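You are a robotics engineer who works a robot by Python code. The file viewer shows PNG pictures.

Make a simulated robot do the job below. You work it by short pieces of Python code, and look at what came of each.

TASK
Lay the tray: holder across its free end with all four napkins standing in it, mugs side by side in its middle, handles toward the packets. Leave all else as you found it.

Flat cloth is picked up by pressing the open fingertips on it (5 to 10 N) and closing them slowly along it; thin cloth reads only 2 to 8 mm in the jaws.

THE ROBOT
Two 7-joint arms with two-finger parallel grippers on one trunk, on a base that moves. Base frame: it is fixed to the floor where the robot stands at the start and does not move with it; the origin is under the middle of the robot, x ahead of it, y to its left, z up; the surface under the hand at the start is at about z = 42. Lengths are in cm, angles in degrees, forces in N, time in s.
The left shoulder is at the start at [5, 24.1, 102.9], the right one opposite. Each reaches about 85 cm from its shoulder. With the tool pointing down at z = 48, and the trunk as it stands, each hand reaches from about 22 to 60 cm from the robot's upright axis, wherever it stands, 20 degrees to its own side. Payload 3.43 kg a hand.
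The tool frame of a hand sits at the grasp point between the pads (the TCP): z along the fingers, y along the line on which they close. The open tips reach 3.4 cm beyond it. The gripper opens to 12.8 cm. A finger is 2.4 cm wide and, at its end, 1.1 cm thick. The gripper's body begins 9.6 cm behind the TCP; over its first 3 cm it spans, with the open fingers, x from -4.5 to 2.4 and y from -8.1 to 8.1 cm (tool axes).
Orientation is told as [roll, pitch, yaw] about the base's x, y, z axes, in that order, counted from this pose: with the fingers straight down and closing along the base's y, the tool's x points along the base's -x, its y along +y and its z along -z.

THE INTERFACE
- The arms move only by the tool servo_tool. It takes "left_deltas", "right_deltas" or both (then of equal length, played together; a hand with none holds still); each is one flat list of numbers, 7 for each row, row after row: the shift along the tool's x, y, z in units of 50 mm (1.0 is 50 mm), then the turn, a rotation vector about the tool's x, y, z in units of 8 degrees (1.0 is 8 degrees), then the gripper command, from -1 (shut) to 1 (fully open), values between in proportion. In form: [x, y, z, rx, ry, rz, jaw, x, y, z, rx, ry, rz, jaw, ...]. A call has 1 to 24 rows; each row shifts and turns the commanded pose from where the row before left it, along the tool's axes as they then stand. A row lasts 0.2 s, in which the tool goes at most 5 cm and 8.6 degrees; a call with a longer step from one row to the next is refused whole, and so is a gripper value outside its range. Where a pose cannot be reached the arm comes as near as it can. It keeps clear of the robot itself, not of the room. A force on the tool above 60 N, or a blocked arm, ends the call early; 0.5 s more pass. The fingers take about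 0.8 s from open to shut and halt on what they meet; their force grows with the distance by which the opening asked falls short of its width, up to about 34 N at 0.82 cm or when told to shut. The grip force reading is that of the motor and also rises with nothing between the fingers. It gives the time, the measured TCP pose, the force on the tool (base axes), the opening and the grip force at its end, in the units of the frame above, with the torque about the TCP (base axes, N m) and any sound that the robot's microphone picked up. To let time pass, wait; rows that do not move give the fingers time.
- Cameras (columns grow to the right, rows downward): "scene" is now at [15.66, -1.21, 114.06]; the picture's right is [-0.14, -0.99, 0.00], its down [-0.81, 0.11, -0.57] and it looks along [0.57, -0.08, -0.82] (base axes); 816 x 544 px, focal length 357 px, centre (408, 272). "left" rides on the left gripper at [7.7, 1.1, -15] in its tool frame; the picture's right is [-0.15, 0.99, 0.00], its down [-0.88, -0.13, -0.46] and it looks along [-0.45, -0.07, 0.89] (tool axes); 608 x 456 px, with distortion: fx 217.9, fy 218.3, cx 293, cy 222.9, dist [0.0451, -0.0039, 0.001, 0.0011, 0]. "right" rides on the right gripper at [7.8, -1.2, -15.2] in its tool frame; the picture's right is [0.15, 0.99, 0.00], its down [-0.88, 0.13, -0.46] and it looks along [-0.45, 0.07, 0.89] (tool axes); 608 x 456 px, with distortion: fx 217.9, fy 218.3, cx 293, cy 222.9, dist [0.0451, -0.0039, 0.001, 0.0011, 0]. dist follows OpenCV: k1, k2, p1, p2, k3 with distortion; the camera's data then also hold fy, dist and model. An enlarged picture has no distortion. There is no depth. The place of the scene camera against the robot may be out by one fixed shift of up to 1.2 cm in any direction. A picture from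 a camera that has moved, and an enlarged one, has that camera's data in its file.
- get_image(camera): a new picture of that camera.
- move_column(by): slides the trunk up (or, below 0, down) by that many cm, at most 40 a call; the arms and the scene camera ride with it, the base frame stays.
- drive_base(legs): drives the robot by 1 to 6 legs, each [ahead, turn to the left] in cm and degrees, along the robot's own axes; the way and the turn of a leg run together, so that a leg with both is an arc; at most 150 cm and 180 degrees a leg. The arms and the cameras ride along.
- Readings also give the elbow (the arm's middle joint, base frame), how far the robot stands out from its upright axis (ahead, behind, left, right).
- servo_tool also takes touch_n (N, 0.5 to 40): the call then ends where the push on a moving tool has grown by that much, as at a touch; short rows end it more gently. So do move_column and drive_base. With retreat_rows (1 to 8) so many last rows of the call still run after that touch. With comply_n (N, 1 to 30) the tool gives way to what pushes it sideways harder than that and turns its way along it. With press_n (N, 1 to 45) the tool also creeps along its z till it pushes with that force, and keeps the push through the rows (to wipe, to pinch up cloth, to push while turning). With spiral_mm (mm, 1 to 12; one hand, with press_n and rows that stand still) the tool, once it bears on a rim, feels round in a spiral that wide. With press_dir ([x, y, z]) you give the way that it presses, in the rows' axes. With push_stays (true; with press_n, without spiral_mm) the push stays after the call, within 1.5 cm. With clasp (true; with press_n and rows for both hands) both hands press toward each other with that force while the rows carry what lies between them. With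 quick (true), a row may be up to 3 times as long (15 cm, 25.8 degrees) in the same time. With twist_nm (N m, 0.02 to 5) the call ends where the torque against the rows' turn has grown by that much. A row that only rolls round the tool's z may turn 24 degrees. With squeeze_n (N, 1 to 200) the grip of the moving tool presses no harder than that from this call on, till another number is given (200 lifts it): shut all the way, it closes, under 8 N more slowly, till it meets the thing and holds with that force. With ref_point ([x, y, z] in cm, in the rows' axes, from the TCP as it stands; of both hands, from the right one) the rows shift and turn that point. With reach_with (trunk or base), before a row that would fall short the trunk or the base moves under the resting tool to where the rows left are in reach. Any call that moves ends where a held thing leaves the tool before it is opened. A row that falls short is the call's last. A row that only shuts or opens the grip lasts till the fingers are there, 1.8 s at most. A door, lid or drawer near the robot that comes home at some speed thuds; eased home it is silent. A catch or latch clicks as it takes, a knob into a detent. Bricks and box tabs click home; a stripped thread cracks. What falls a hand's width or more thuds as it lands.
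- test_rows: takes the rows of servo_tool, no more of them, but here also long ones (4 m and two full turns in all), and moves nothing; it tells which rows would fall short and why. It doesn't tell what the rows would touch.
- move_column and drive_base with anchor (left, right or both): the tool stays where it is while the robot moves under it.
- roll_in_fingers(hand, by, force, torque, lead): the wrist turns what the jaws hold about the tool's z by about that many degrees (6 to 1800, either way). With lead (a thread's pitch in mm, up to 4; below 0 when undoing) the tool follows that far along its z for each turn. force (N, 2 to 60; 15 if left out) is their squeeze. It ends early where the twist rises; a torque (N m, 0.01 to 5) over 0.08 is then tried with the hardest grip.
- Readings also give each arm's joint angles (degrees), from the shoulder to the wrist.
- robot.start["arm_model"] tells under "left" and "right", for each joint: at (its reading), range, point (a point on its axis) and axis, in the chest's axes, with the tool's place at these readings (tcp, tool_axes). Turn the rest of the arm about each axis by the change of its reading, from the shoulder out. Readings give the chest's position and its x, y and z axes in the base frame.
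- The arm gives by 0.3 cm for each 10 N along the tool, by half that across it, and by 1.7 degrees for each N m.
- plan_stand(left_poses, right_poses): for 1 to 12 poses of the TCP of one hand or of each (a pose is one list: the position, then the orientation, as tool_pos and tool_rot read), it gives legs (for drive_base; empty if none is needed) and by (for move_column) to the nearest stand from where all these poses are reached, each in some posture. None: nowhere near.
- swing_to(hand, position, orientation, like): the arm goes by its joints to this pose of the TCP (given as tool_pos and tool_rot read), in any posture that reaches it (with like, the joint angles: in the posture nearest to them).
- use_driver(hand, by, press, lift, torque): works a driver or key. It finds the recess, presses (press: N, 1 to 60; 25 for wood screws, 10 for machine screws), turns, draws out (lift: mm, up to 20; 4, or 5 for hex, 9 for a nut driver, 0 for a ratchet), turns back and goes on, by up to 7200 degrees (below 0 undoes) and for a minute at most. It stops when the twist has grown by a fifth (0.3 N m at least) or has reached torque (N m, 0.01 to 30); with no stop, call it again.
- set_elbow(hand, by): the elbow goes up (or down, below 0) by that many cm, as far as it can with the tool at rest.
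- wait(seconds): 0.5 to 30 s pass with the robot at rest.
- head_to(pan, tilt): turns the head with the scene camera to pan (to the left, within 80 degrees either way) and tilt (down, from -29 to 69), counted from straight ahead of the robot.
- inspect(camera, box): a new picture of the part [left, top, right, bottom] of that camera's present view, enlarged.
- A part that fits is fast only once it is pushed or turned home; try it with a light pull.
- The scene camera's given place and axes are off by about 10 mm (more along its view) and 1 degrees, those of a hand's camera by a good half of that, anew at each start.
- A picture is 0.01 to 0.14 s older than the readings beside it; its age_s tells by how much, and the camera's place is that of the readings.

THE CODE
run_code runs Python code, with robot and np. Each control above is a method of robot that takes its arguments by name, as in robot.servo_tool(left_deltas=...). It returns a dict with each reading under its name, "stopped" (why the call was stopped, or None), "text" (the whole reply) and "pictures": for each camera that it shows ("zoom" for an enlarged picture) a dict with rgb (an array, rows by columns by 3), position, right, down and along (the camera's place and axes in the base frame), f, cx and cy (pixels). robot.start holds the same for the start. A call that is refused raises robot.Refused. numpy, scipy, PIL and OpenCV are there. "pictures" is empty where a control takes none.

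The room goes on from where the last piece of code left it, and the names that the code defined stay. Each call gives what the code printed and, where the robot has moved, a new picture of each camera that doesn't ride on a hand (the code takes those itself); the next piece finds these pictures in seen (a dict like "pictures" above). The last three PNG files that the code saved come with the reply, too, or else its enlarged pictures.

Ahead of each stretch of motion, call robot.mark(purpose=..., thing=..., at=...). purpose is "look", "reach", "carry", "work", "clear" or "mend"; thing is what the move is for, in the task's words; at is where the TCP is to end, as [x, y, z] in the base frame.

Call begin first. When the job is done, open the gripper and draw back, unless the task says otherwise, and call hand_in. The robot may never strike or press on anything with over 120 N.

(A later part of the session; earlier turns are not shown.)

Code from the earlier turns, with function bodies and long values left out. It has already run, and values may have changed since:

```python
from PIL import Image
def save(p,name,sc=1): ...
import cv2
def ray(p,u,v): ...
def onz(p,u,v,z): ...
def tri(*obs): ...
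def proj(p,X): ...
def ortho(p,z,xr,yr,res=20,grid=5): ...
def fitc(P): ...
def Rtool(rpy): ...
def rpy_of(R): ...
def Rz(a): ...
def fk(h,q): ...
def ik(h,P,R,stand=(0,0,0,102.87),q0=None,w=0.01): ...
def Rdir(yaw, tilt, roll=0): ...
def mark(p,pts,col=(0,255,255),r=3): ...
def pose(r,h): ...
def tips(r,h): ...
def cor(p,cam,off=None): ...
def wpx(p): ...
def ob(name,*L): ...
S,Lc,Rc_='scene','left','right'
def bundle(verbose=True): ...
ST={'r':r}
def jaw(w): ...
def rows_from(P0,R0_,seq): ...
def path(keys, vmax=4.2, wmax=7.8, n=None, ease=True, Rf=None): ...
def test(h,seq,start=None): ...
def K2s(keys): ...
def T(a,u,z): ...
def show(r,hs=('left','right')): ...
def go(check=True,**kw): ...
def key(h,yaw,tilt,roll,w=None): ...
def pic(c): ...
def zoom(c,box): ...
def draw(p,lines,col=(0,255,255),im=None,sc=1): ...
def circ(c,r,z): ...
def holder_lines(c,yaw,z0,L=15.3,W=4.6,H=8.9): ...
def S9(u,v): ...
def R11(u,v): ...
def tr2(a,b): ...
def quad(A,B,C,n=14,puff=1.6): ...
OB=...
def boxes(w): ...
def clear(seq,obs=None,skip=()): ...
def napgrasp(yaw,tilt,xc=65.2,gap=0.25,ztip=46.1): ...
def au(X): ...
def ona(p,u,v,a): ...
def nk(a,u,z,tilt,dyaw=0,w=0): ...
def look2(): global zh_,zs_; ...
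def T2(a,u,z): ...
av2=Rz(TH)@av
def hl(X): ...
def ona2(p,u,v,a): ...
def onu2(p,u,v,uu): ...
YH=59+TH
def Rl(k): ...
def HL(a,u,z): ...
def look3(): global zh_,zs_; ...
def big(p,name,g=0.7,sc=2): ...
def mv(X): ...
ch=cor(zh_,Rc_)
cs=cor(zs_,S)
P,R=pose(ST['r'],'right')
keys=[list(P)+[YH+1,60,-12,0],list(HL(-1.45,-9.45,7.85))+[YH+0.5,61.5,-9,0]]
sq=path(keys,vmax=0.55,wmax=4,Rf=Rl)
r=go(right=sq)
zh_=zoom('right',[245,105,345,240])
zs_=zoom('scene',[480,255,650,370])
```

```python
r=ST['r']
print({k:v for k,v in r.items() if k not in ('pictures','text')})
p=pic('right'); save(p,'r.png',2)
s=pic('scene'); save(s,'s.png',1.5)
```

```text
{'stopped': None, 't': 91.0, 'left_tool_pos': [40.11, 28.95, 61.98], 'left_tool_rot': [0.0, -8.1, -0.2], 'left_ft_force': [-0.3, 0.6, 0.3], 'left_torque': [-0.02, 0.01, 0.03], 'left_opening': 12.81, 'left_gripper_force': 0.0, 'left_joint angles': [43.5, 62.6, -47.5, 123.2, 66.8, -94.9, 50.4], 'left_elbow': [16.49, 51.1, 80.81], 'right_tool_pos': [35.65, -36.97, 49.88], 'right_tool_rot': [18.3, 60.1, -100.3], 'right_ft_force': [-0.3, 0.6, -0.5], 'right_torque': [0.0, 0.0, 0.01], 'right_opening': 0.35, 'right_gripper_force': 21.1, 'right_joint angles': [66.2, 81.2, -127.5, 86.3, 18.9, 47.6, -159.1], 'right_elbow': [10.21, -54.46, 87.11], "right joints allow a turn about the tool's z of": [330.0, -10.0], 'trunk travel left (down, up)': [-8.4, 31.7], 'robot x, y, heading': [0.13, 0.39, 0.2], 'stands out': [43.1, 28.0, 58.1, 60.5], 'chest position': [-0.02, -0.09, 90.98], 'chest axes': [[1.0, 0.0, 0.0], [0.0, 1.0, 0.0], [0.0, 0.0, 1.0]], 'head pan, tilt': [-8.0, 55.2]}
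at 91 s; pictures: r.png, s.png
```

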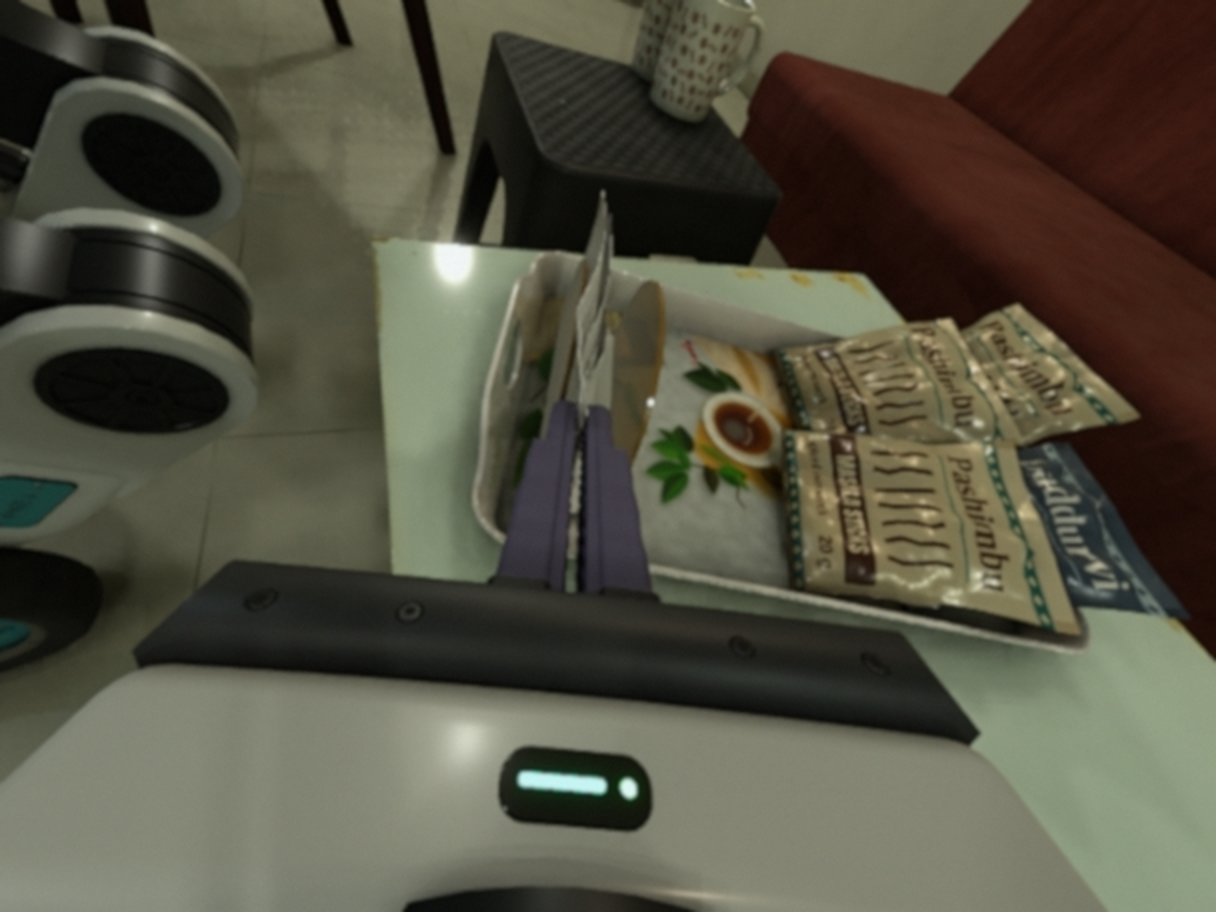

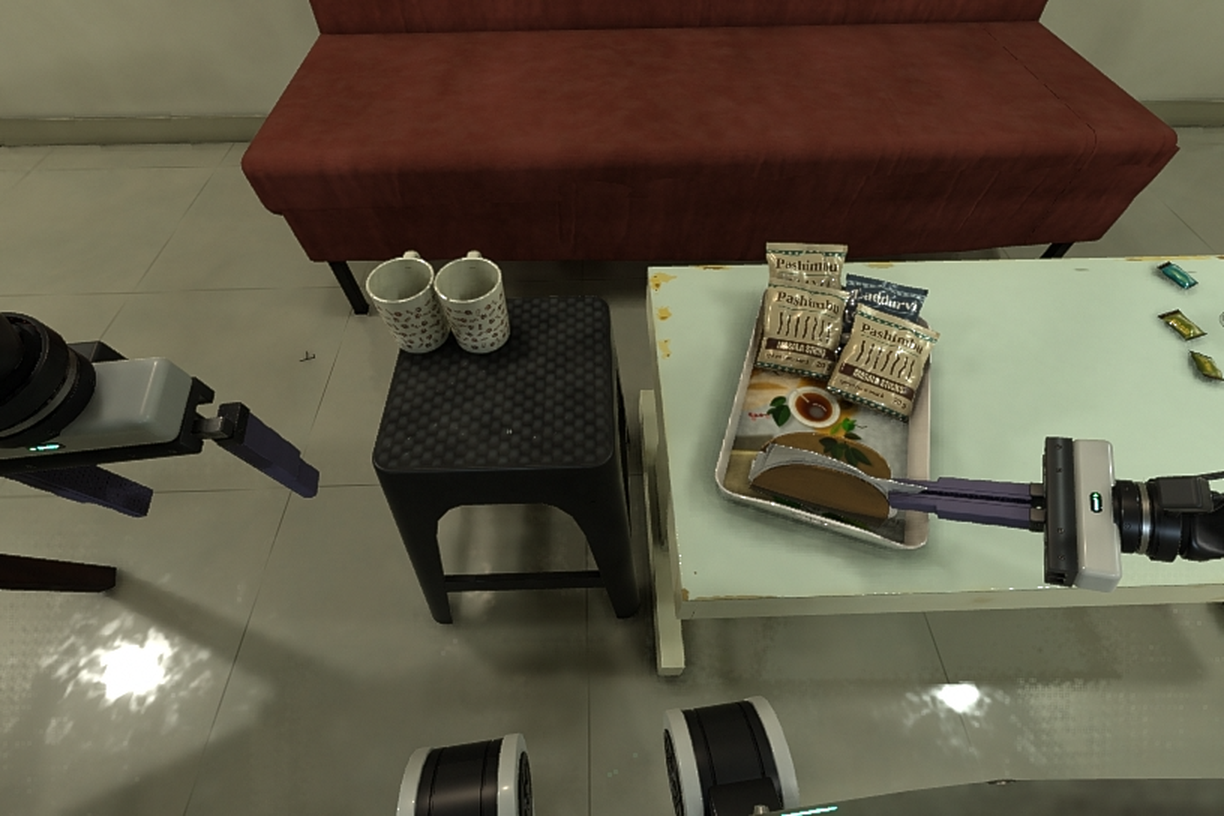

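```python
z=zoom('right',[240,85,360,245]); big(z,'zr.png',0.7,1.6)
z2=zoom('scene',[480,270,640,365]); big(z2,'zs.png',0.7,1.6)
print(hl(np.array(r['right_tool_pos'])))
print(OB.keys())
```

```text
[-1.33 -9.29  7.78]
dict_keys(['packets', 'rim', 'table', 'stool', 'holder', 'mugs'])
at 91 s; pictures: zr.png, zs.png
```

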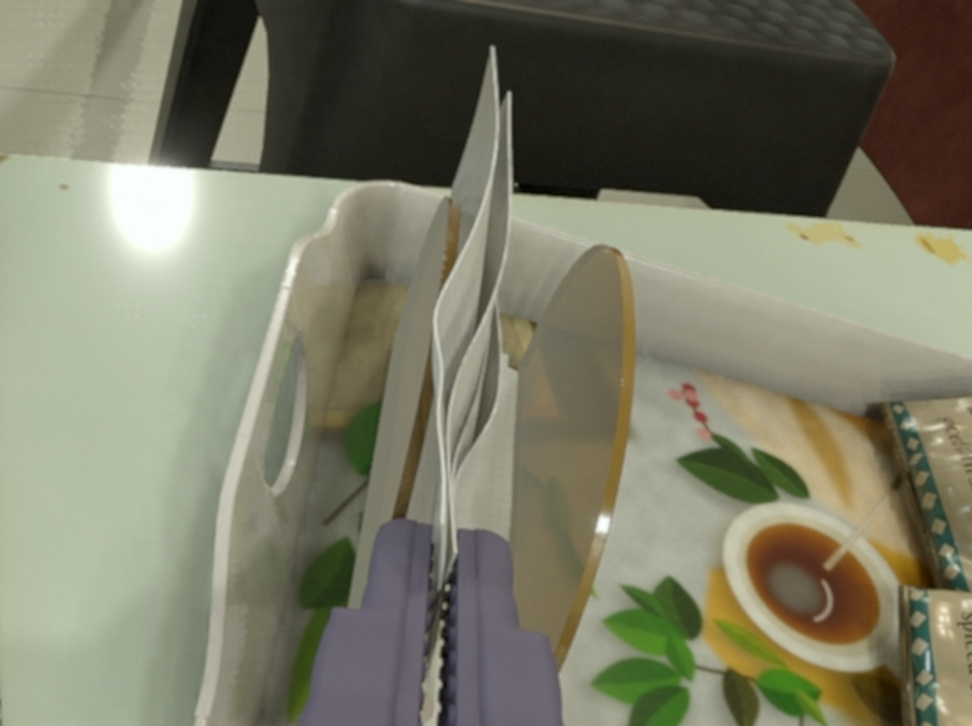

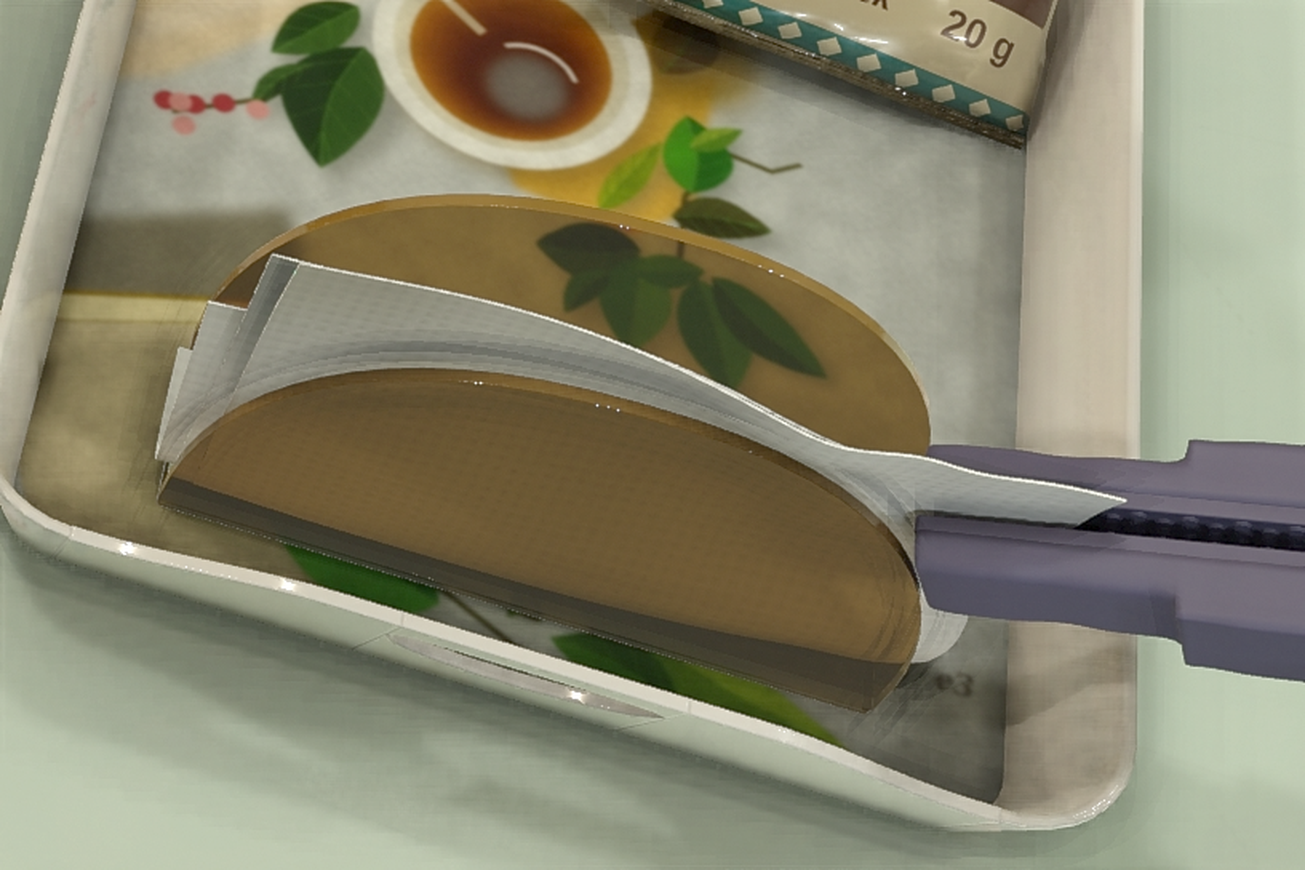

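```python
P0,R0=pose(ST['r'],'right')
seq=[(P0-av2*d,R0,jaw(w)) for d,w in ((0.05,0.8),(0.2,1.3),(0.4,1.7),(0.6,1.7),(0.65,1.7),(0.65,1.7),(0.65,1.7))]
print(clear(seq))
robot.mark(purpose='clear',thing='napkins',at=[float(x) for x in seq[-1][0]])
r=go(right=seq)
z=zoom('right',[240,85,360,245]); big(z,'zr.png',0.7,1.6)
z2=zoom('scene',[480,270,640,365]); big(z2,'zs.png',0.7,1.6)
```

```text
{'packets': (13.84, 'fing+1', 1), 'rim': (1.43, 'tip-1', 6), 'table': (4.94, 'tip-1', 2), 'stool': (29.58, 'tip-1', 4), 'holder': (0.08, 'tip-1', 0), 'mugs': (49.48, 'tip+1', 2)}
Traceback (most recent call last):
  File "code60", line 5, in <module>
    r=go(right=seq)
  File "code15", line 13, in go
    r=robot.servo_tool(**d,**kw);ST['r']=r;show(r,hs);return r
Refused: row 1 steps farther than a row can; nothing moved
at 91 s; pictures: scene
```

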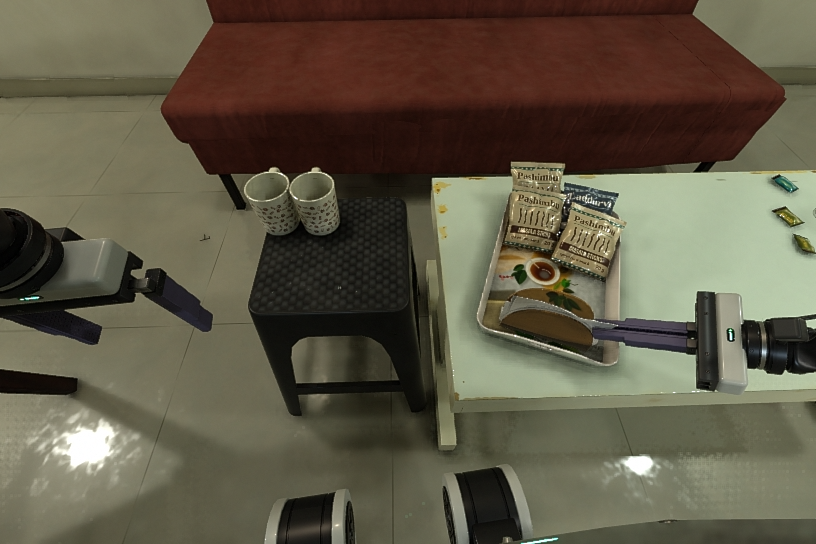

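```python
print(P0,R0,av2)
print(np.array(rows_from(*pose(ST['r'],'right'),seq)).reshape(-1,7))
```

```text
[ 35.65 -36.97  49.88] [[ 0.08913071  0.88545573  0.45609633]
 [ 0.49045463 -0.43757194  0.75364783]
 [ 0.86689675  0.15652139 -0.47327696]] [ 0.89528069 -0.44550251  0.        ]
[[-4.33849000e-03  3.20723440e-03 -8.41968836e-03  8.14985747e+00
  -3.67839822e+00 -1.23202071e+01 -8.75000000e-01]
 [ 4.16105282e-03 -2.96301245e-02 -2.17746727e-03  0.00000000e+00
   0.00000000e+00  0.00000000e+00 -7.96875000e-01]
 [ 5.54807043e-03 -3.95068326e-02 -2.90328970e-03  0.00000000e+00
   0.00000000e+00  0.00000000e+00 -7.34375000e-01]
 [ 5.54807043e-03 -3.95068326e-02 -2.90328970e-03  0.00000000e+00
   0.00000000e+00  0.00000000e+00 -7.34375000e-01]
 [ 1.38701761e-03 -9.87670815e-03 -7.25822425e-04  0.00000000e+00
   0.00000000e+00  0.00000000e+00 -7.34375000e-01]
 [ 0.00000000e+00  0.00000000e+00  0.00000000e+00  0.00000000e+00
   0.00000000e+00  0.00000000e+00 -7.34375000e-01]
 [ 0.00000000e+00  0.00000000e+00  0.00000000e+00  0.00000000e+00
   0.00000000e+00  0.00000000e+00 -7.34375000e-01]]
at 91 s; pictures: none, as the robot has not moved
```

```python
R0=np.diag([-1.,1.,-1.])
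import types
used=set()
for n_,f_ in list(globals().items()):
    if isinstance(f_,types.FunctionType):
        g_=[x for x in f_.__code__.co_names if x in globals() and not isinstance(globals()[x],(types.FunctionType,types.ModuleType,type))]
        used|=set(g_)
print(sorted(used))
Pc_,Rc0_=pose(ST['r'],'right'); print(Rc0_, Rl([0,0,0,YH+0.5,61.5,-9,0]))
```

```text
['AM', 'CT', 'HC', 'Lc', 'OB', 'OBS', 'OFF', 'R0', 'R2', 'Rc_', 'S', 'ST', 'av', 'av2', 'ez', 'k', 'r3', 'robot', 't2', 'uv', 'uv2', 'zh_', 'zr11', 'zs8', 'zs9', 'zs_']
[[ 0.08913071  0.88545573  0.45609633]
 [ 0.49045463 -0.43757194  0.75364783]
 [ 0.86689675  0.15652139 -0.47327696]] [[ 0.08580457  0.88811232  0.45154632]
 [ 0.49025344 -0.43218818  0.75687842]
 [ 0.86734603  0.15642851 -0.47248384]]
at 91 s; pictures: none, as the robot has not moved
```

```python
Pn_,Rn_=pose(ST['r'],'right')
seq=[(Pn_-av2*d,Rn_,jaw(w)) for d,w in ((0.05,0.8),(0.2,1.3),(0.4,1.7),(0.6,1.7),(0.65,1.7),(0.65,1.7),(0.65,1.7))]
rows=np.array(rows_from(*pose(ST['r'],'right'),seq)).reshape(-1,7); print(rows.round(3))
assert np.abs(rows[:,:6]).max()<0.1
robot.mark(purpose='clear',thing='napkins',at=[float(x) for x in seq[-1][0]])
r=go(right=seq)
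z=zoom('right',[240,85,360,245]); big(z,'zr.png',0.7,1.6)
z2=zoom('scene',[480,270,640,365]); big(z2,'zs.png',0.7,1.6)
```

```text
[[ 0.001 -0.01  -0.001  0.     0.     0.    -0.875]
 [ 0.004 -0.03  -0.002  0.     0.     0.    -0.797]
 [ 0.006 -0.04  -0.003  0.     0.     0.    -0.734]
 [ 0.006 -0.04  -0.003  0.     0.     0.    -0.734]
 [ 0.001 -0.01  -0.001  0.     0.     0.    -0.734]
 [ 0.     0.     0.     0.     0.     0.    -0.734]
 [ 0.     0.     0.     0.     0.     0.    -0.734]]
t 93.1 stopped None chest [-0.02, -0.09, 91.03] base [0.13, 0.39, 0.2]
right [34.95, -36.68, 49.83] [18.3, 60.1, -100.2] F [0.0, 0.3, -0.3] T [0.01, 0.04, 0.04] open 1.75 grip 0.1 q [60.4, 82.4, -121.2, 87.5, 17.3, 46.7, -158.8]
["right joints allow a turn about the tool's z of: [330.0, -10.0]"]
at 93 s; pictures: scene, zr.png, zs.png
```

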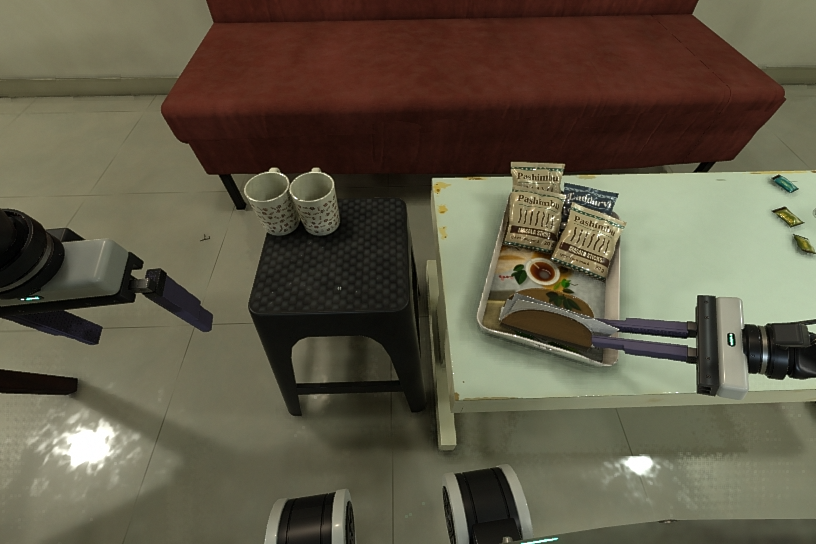

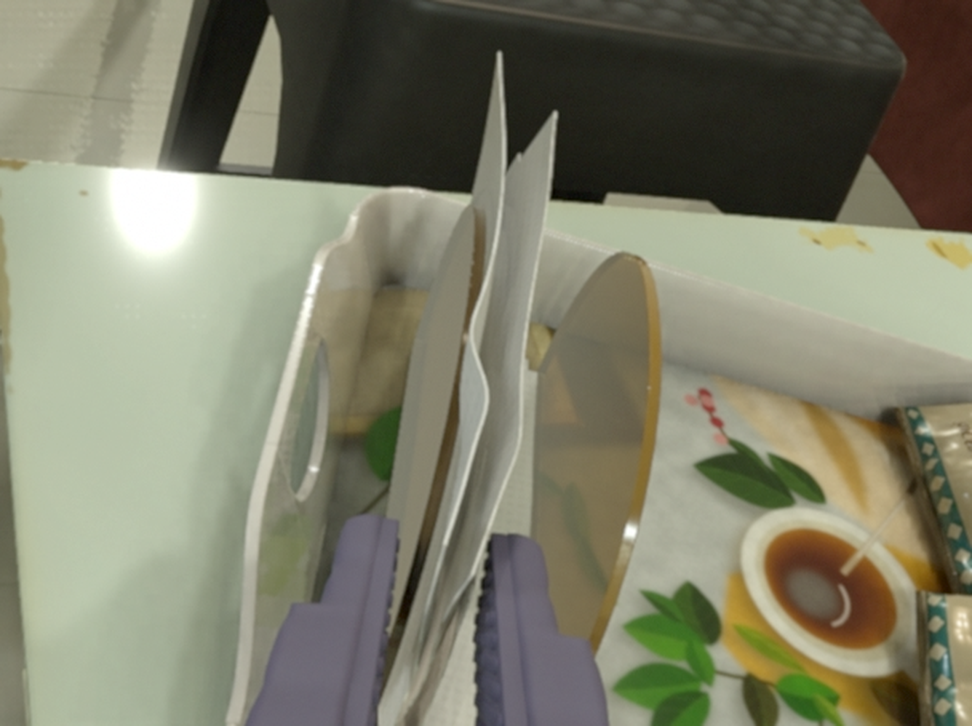

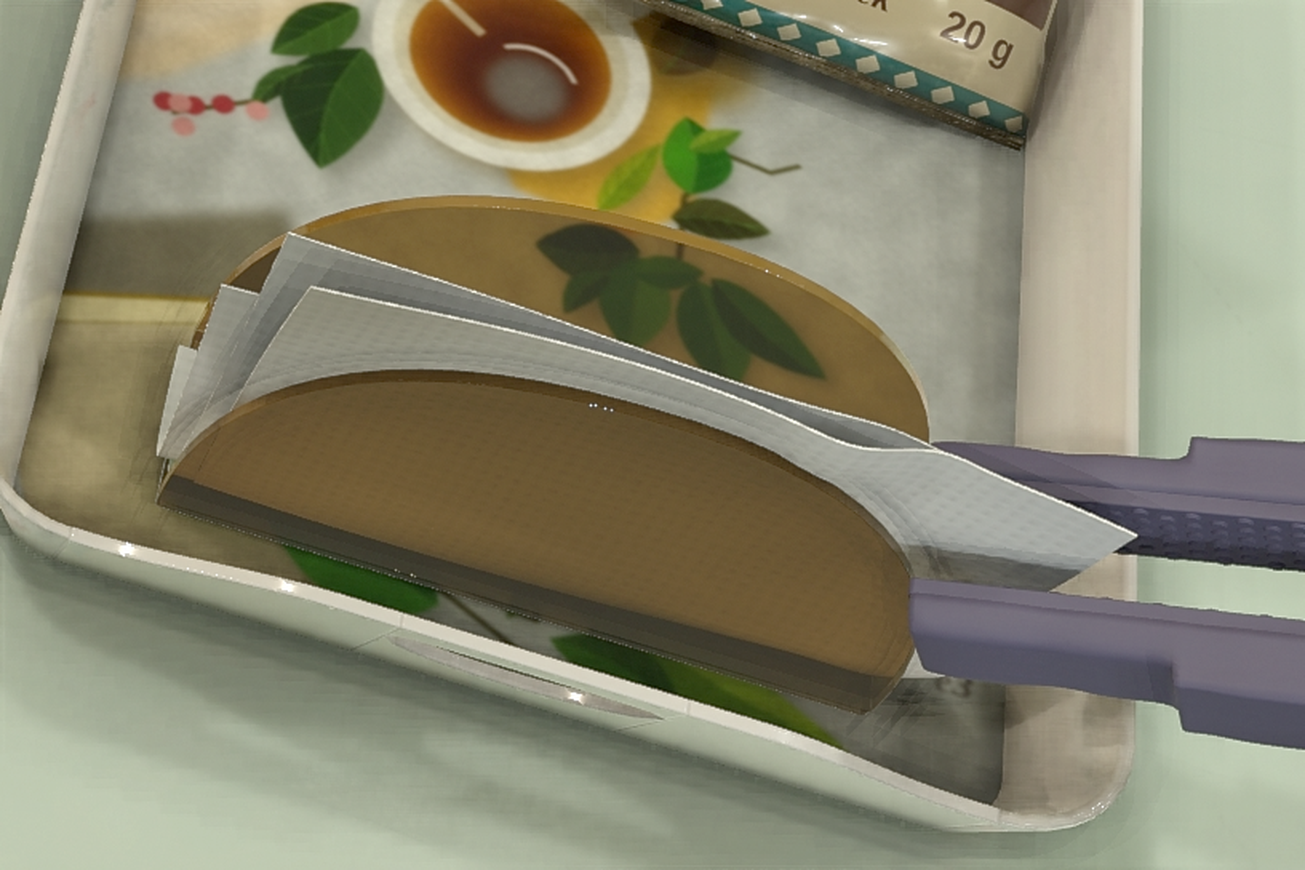

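```python
Pn_,Rn_=pose(ST['r'],'right')
seq=[(Pn_-av2*d-Rn_[:,2]*b,Rn_,jaw(1.7)) for d,b in ((0.15,0.2),(0.45,0.4),(0.75,0.55),(1.0,0.65),(1.1,0.7))]
print(clear(seq))
rows=np.array(rows_from(*pose(ST['r'],'right'),seq)).reshape(-1,7)
assert np.abs(rows[:,:6]).max()<0.15
robot.mark(purpose='work',thing='napkins',at=[float(x) for x in seq[-1][0]])
r=go(right=seq)
print(hl(np.array(r['right_tool_pos'])))
z=zoom('right',[240,85,360,245]); big(z,'zr.png',0.7,1.6)
z2=zoom('scene',[480,270,640,365]); big(z2,'zs.png',0.7,1.6)
```

```text
{'packets': (14.36, 'fing+1', 0), 'rim': (0.65, 'tip-1', 3), 'table': (4.97, 'tip-1', 0), 'stool': (29.81, 'tip-1', 0), 'holder': (0.52, 'tip-1', 0), 'mugs': (49.77, 'tip+1', 0)}
t 94.4 stopped None chest [-0.02, -0.09, 91.03] base [0.13, 0.39, 0.2]
right [33.79, -36.73, 50.08] [18.3, 60.1, -100.3] F [-1.1, -0.8, -0.7] T [-0.01, 0.02, -0.01] open 1.75 grip 0.1 q [59.7, 84.3, -121.2, 89.4, 17.1, 46.6, -159.9]
["right joints allow a turn about the tool's z of: [330.0, -10.0]"]
[-3.11 -9.9   7.98]
at 94 s; pictures: scene, zr.png, zs.png
```

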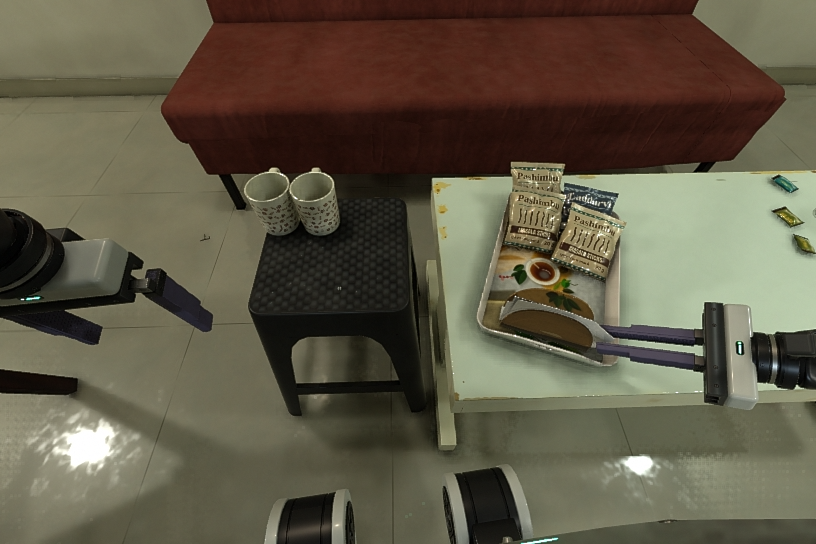

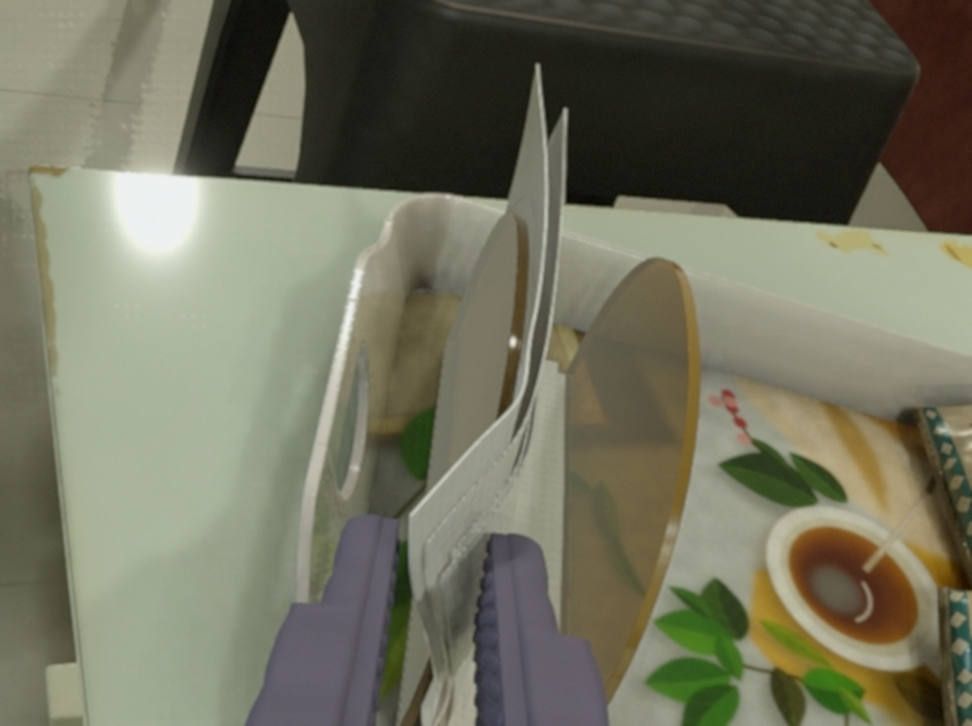

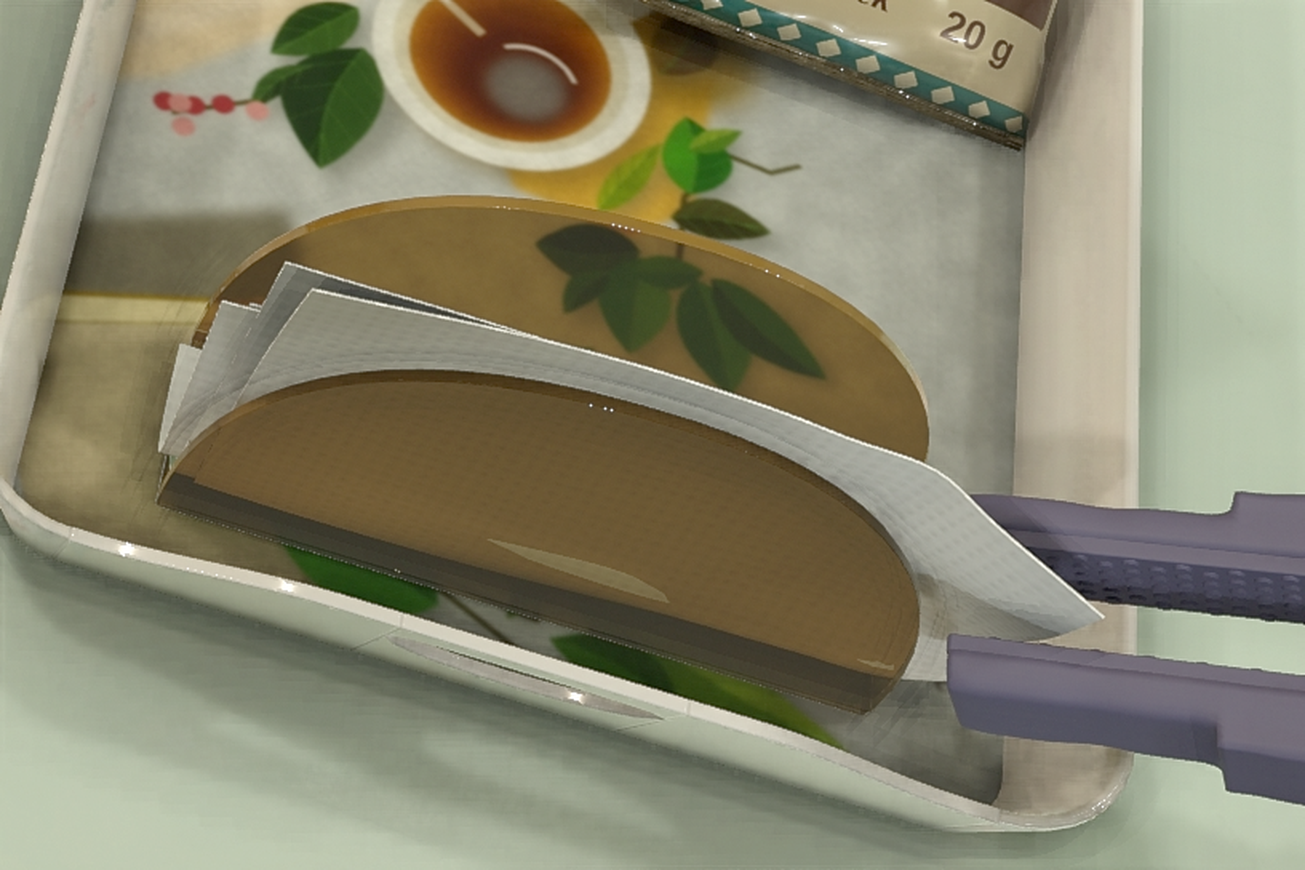

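```python
Pn_,Rn_=pose(ST['r'],'right')
st=((0.15,0.1,1.7),(0.3,0.3,1.7),(0.45,0.6,1.7),(0.55,0.95,1.7),(0.6,1.35,1.7),(0.62,1.8,1.7),(0.62,2.3,1.7),(0.62,2.9,1.7),(0.62,3.7,1.7),(0.62,4.8,1.7),(0.62,6.2,1.7),(0.62,7.6,1.7),(0.62,8.5,1.7))
seq=[(Pn_+av2*d-Rn_[:,2]*b,Rn_,jaw(w)) for d,b,w in st]
print(clear(seq))
robot.mark(purpose='clear',thing='napkins',at=[float(x) for x in seq[-1][0]])
r=go(right=seq)
print(hl(np.array(r['right_tool_pos'])))
z=zoom('right',[250,100,350,233]); big(z,'zr.png',0.7,1.6)
z2=zoom('scene',[480,270,640,365]); big(z2,'zs.png',0.7,1.6)
```

```text
{'packets': (14.95, 'tip+1', 3), 'rim': (0.79, 'tip-1', 0), 'table': (5.18, 'tip-1', 0), 'stool': (30.29, 'tip-1', 0), 'holder': (1.02, 'tip+1', 0), 'mugs': (50.35, 'tip+1', 0)}
t 97.5 stopped None chest [-0.02, -0.09, 91.03] base [0.13, 0.39, 0.2]
right [30.42, -43.22, 54.07] [18.3, 60.1, -100.3] F [0.2, -0.2, 0.0] T [0.0, 0.0, 0.02] open 1.75 grip 0.0 q [60.5, 94.1, -118.5, 86.0, 7.4, 57.6, -152.5]
["right joints allow a turn about the tool's z of: [320.0, -20.0]"]
[ -3.23 -17.21  11.97]
at 97 s; pictures: scene, zr.png, zs.png
```

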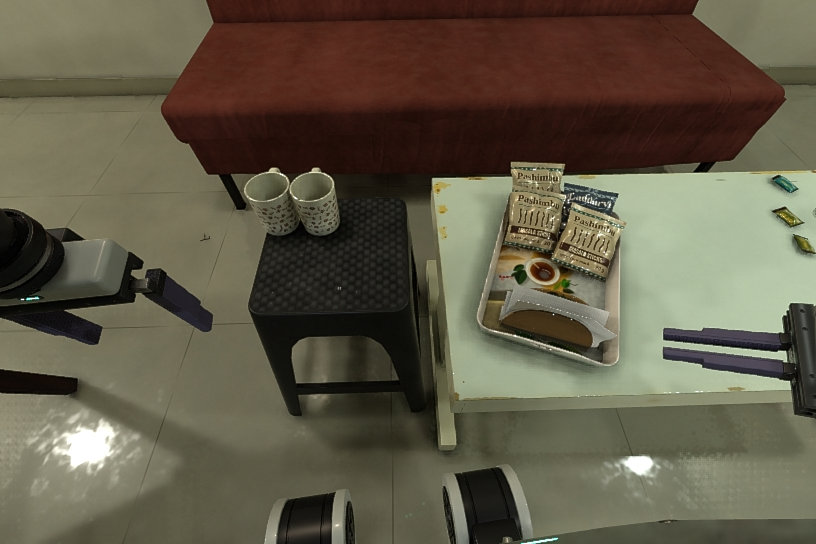

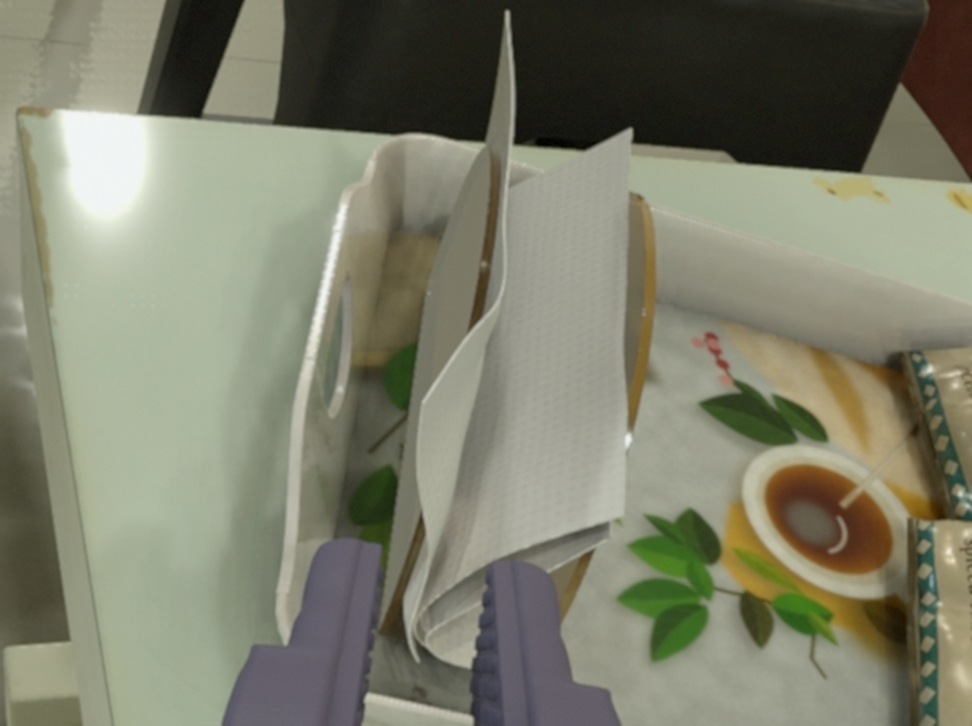

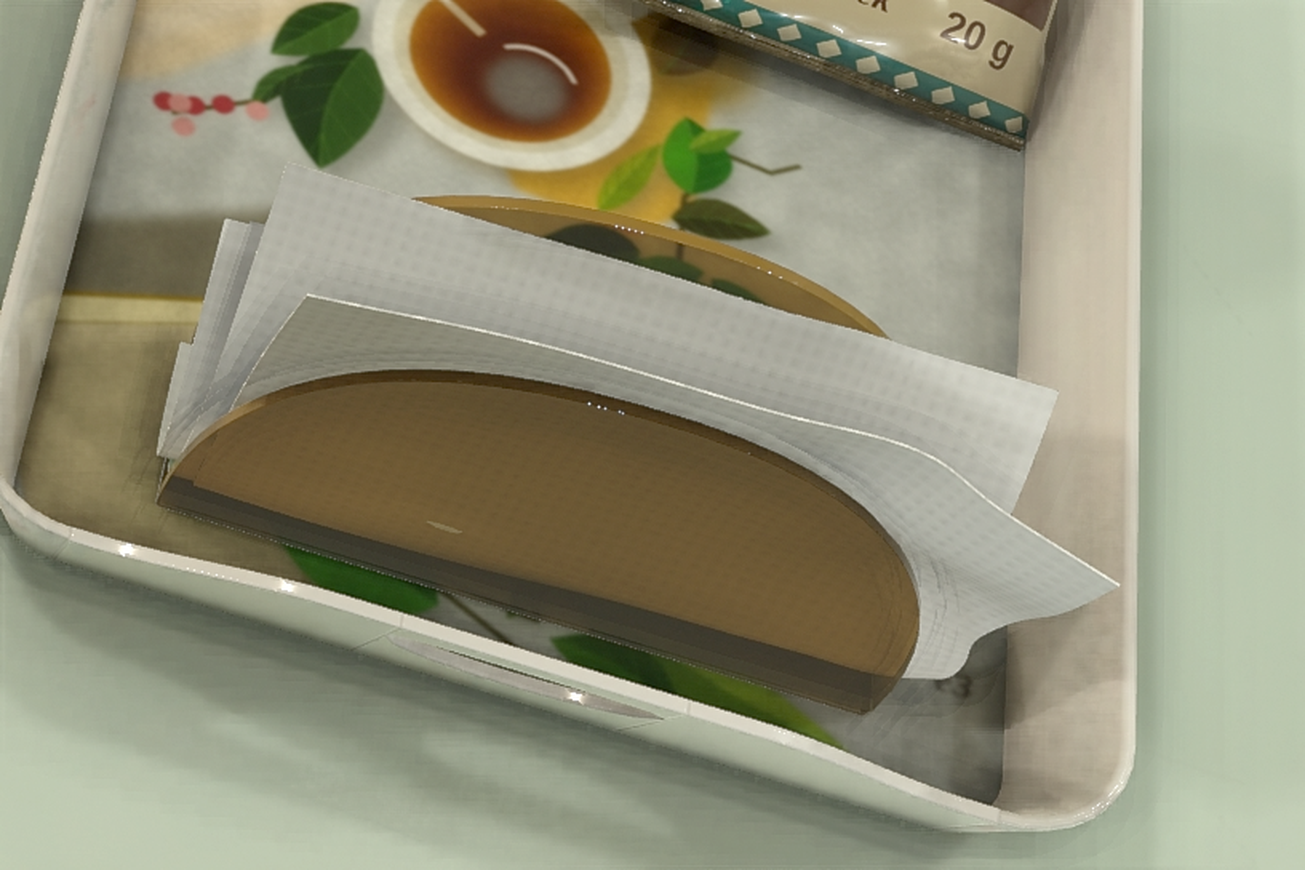

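```python
zr_now=zoom('right',[250,100,350,233]); zs_now=zoom('scene',[480,270,640,365])
pics=[(n_,v['rgb'].shape) for n_,v in globals().items() if isinstance(v,dict) and 'rgb' in v]
print(pics)
save(robot.start['pictures']['scene'],'st.png',1.5)
```

```text
[('s0', (544, 816, 3)), ('z1', (544, 816, 3)), ('l0', (456, 608, 3)), ('r0', (456, 608, 3)), ('z2', (544, 816, 3)), ('z3', (544, 816, 3)), ('zl', (454, 608, 3)), ('zr', (454, 608, 3)), ('zr2', (454, 608, 3)), ('z', (454, 608, 3)), ('zb', (544, 816, 3)), ('zb2', (454, 608, 3)), ('zb3', (454, 608, 3)), ('zh', (544, 816, 3)), ('s1', (544, 816, 3)), ('l1', (456, 608, 3)), ('r1', (456, 608, 3)), ('z4', (544, 816, 3)), ('z5', (544, 816, 3)), ('zr5', (454, 608, 3)), ('zl5', (454, 608, 3)), ('za', (544, 816, 3)), ('zc', (454, 608, 3)), ('zd', (454, 608, 3)), ('c4', (544, 816, 3)), ('c3', (544, 816, 3)), ('c1', (544, 816, 3)), ('c5', (544, 816, 3)), ('cr5', (454, 608, 3)), ('q', (454, 608, 3)), ('r2', (456, 608, 3)), ('s2', (544, 816, 3)), ('zr6', (454, 608, 3)), ('zr7', (454, 608, 3)), ('zs6', (544, 816, 3)), ('zs7', (544, 816, 3)), ('zr8', (454, 608, 3)), ('c', (454, 608, 3)), ('zr9', (454, 608, 3)), ('r3', (456, 608, 3)), ('s3', (544, 816, 3)), ('zr10', (454, 608, 3)), ('zr11', (454, 608, 3)), ('zs8', (544, 816, 3)), ('zs9', (544, 816, 3)), ('cs', (544, 816, 3)), ('s', (544, 816, 3)), ('r4', (456, 608, 3)), ('s4', (544, 816, 3)), ('zr12', (454, 608, 3)), ('zs10', (544, 816, 3)), ('zr13', (454, 608, 3)), ('za_', (454, 608, 3)), ('zb_', (544, 816, 3)), ('r5', (456, 608, 3)), ('zs11', (544, 816, 3)), ('zr14', (454, 608, 3)), ('zs12', (544, 816, 3)), ('ch', (454, 608, 3)), ('zh_', (454, 608, 3)), ('zs_', (544, 816, 3)), ('sF', (544, 816, 3)), ('zsF', (544, 816, 3)), ('zhF', (454, 608, 3)), ('zsF2', (544, 816, 3)), ('zhF2', (454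, 608, 3)), ('zh2', (454, 608, 3)), ('c2', (454, 608, 3)), ('zh3', (454, 608, 3)), ('zs3', (544, 816, 3)), ('zs4', (544, 816, 3)), ('old_s', (544, 816, 3)), ('zh4', (454, 608, 3)), ('zh5', (454, 608, 3)), ('zs5', (544, 816, 3)), ('zh6', (454, 608, 3)), ('zs6b', (544, 816, 3)), ('zh7', (454, 608, 3)), ('zs7b', (544, 816, 3)), ('zh8', (454, 608, 3)), ('c6', (454, 608, 3)), ('p', (456, 608, 3)), ('zr_now', (454, 608, 3)), ('zs_now', (544, 816, 3))]
at 97 s; pictures: st.png
```

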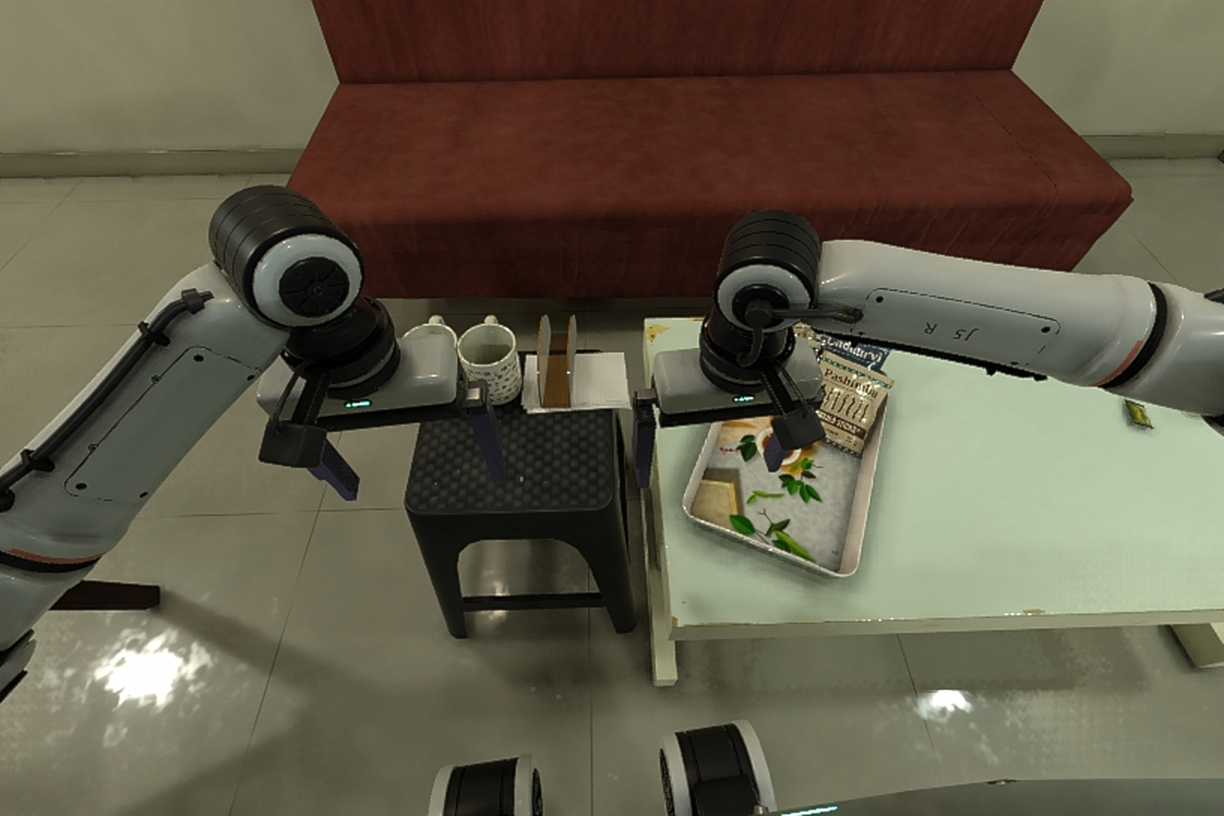

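```python
def sheet(names,fn,cols=3,w=608,h=454):
    ims=[]
    for n_ in names:
        im=(255*(globals()[n_]['rgb']/255)**0.7).astype(np.uint8);im=cv2.resize(im,(w,h),interpolation=cv2.INTER_AREA).copy()
        cv2.putText(im,n_,(5,22),0,0.8,(255,0,0),2);ims.append(im)
    while len(ims)%cols: ims.append(np.zeros_like(ims[0]))
    Image.fromarray(np.vstack([np.hstack(ims[i:i+cols]) for i in range(0,len(ims),cols)])).save(fn)
sheet(['zr12','zr13','za_','zr14','zh_','zhF'],'a.png')
sheet(['zhF2','zh2','zh3','zh4','zh5','zh6','zh7','zh8','zr_now'],'b.png')
sheet(['zs10','zb_','zs11','zs12','zsF','zsF2','zs3','zs4','zs5'],'c.png',h=405)
```

```text
at 97 s; pictures: a.png, b.png, c.png
```

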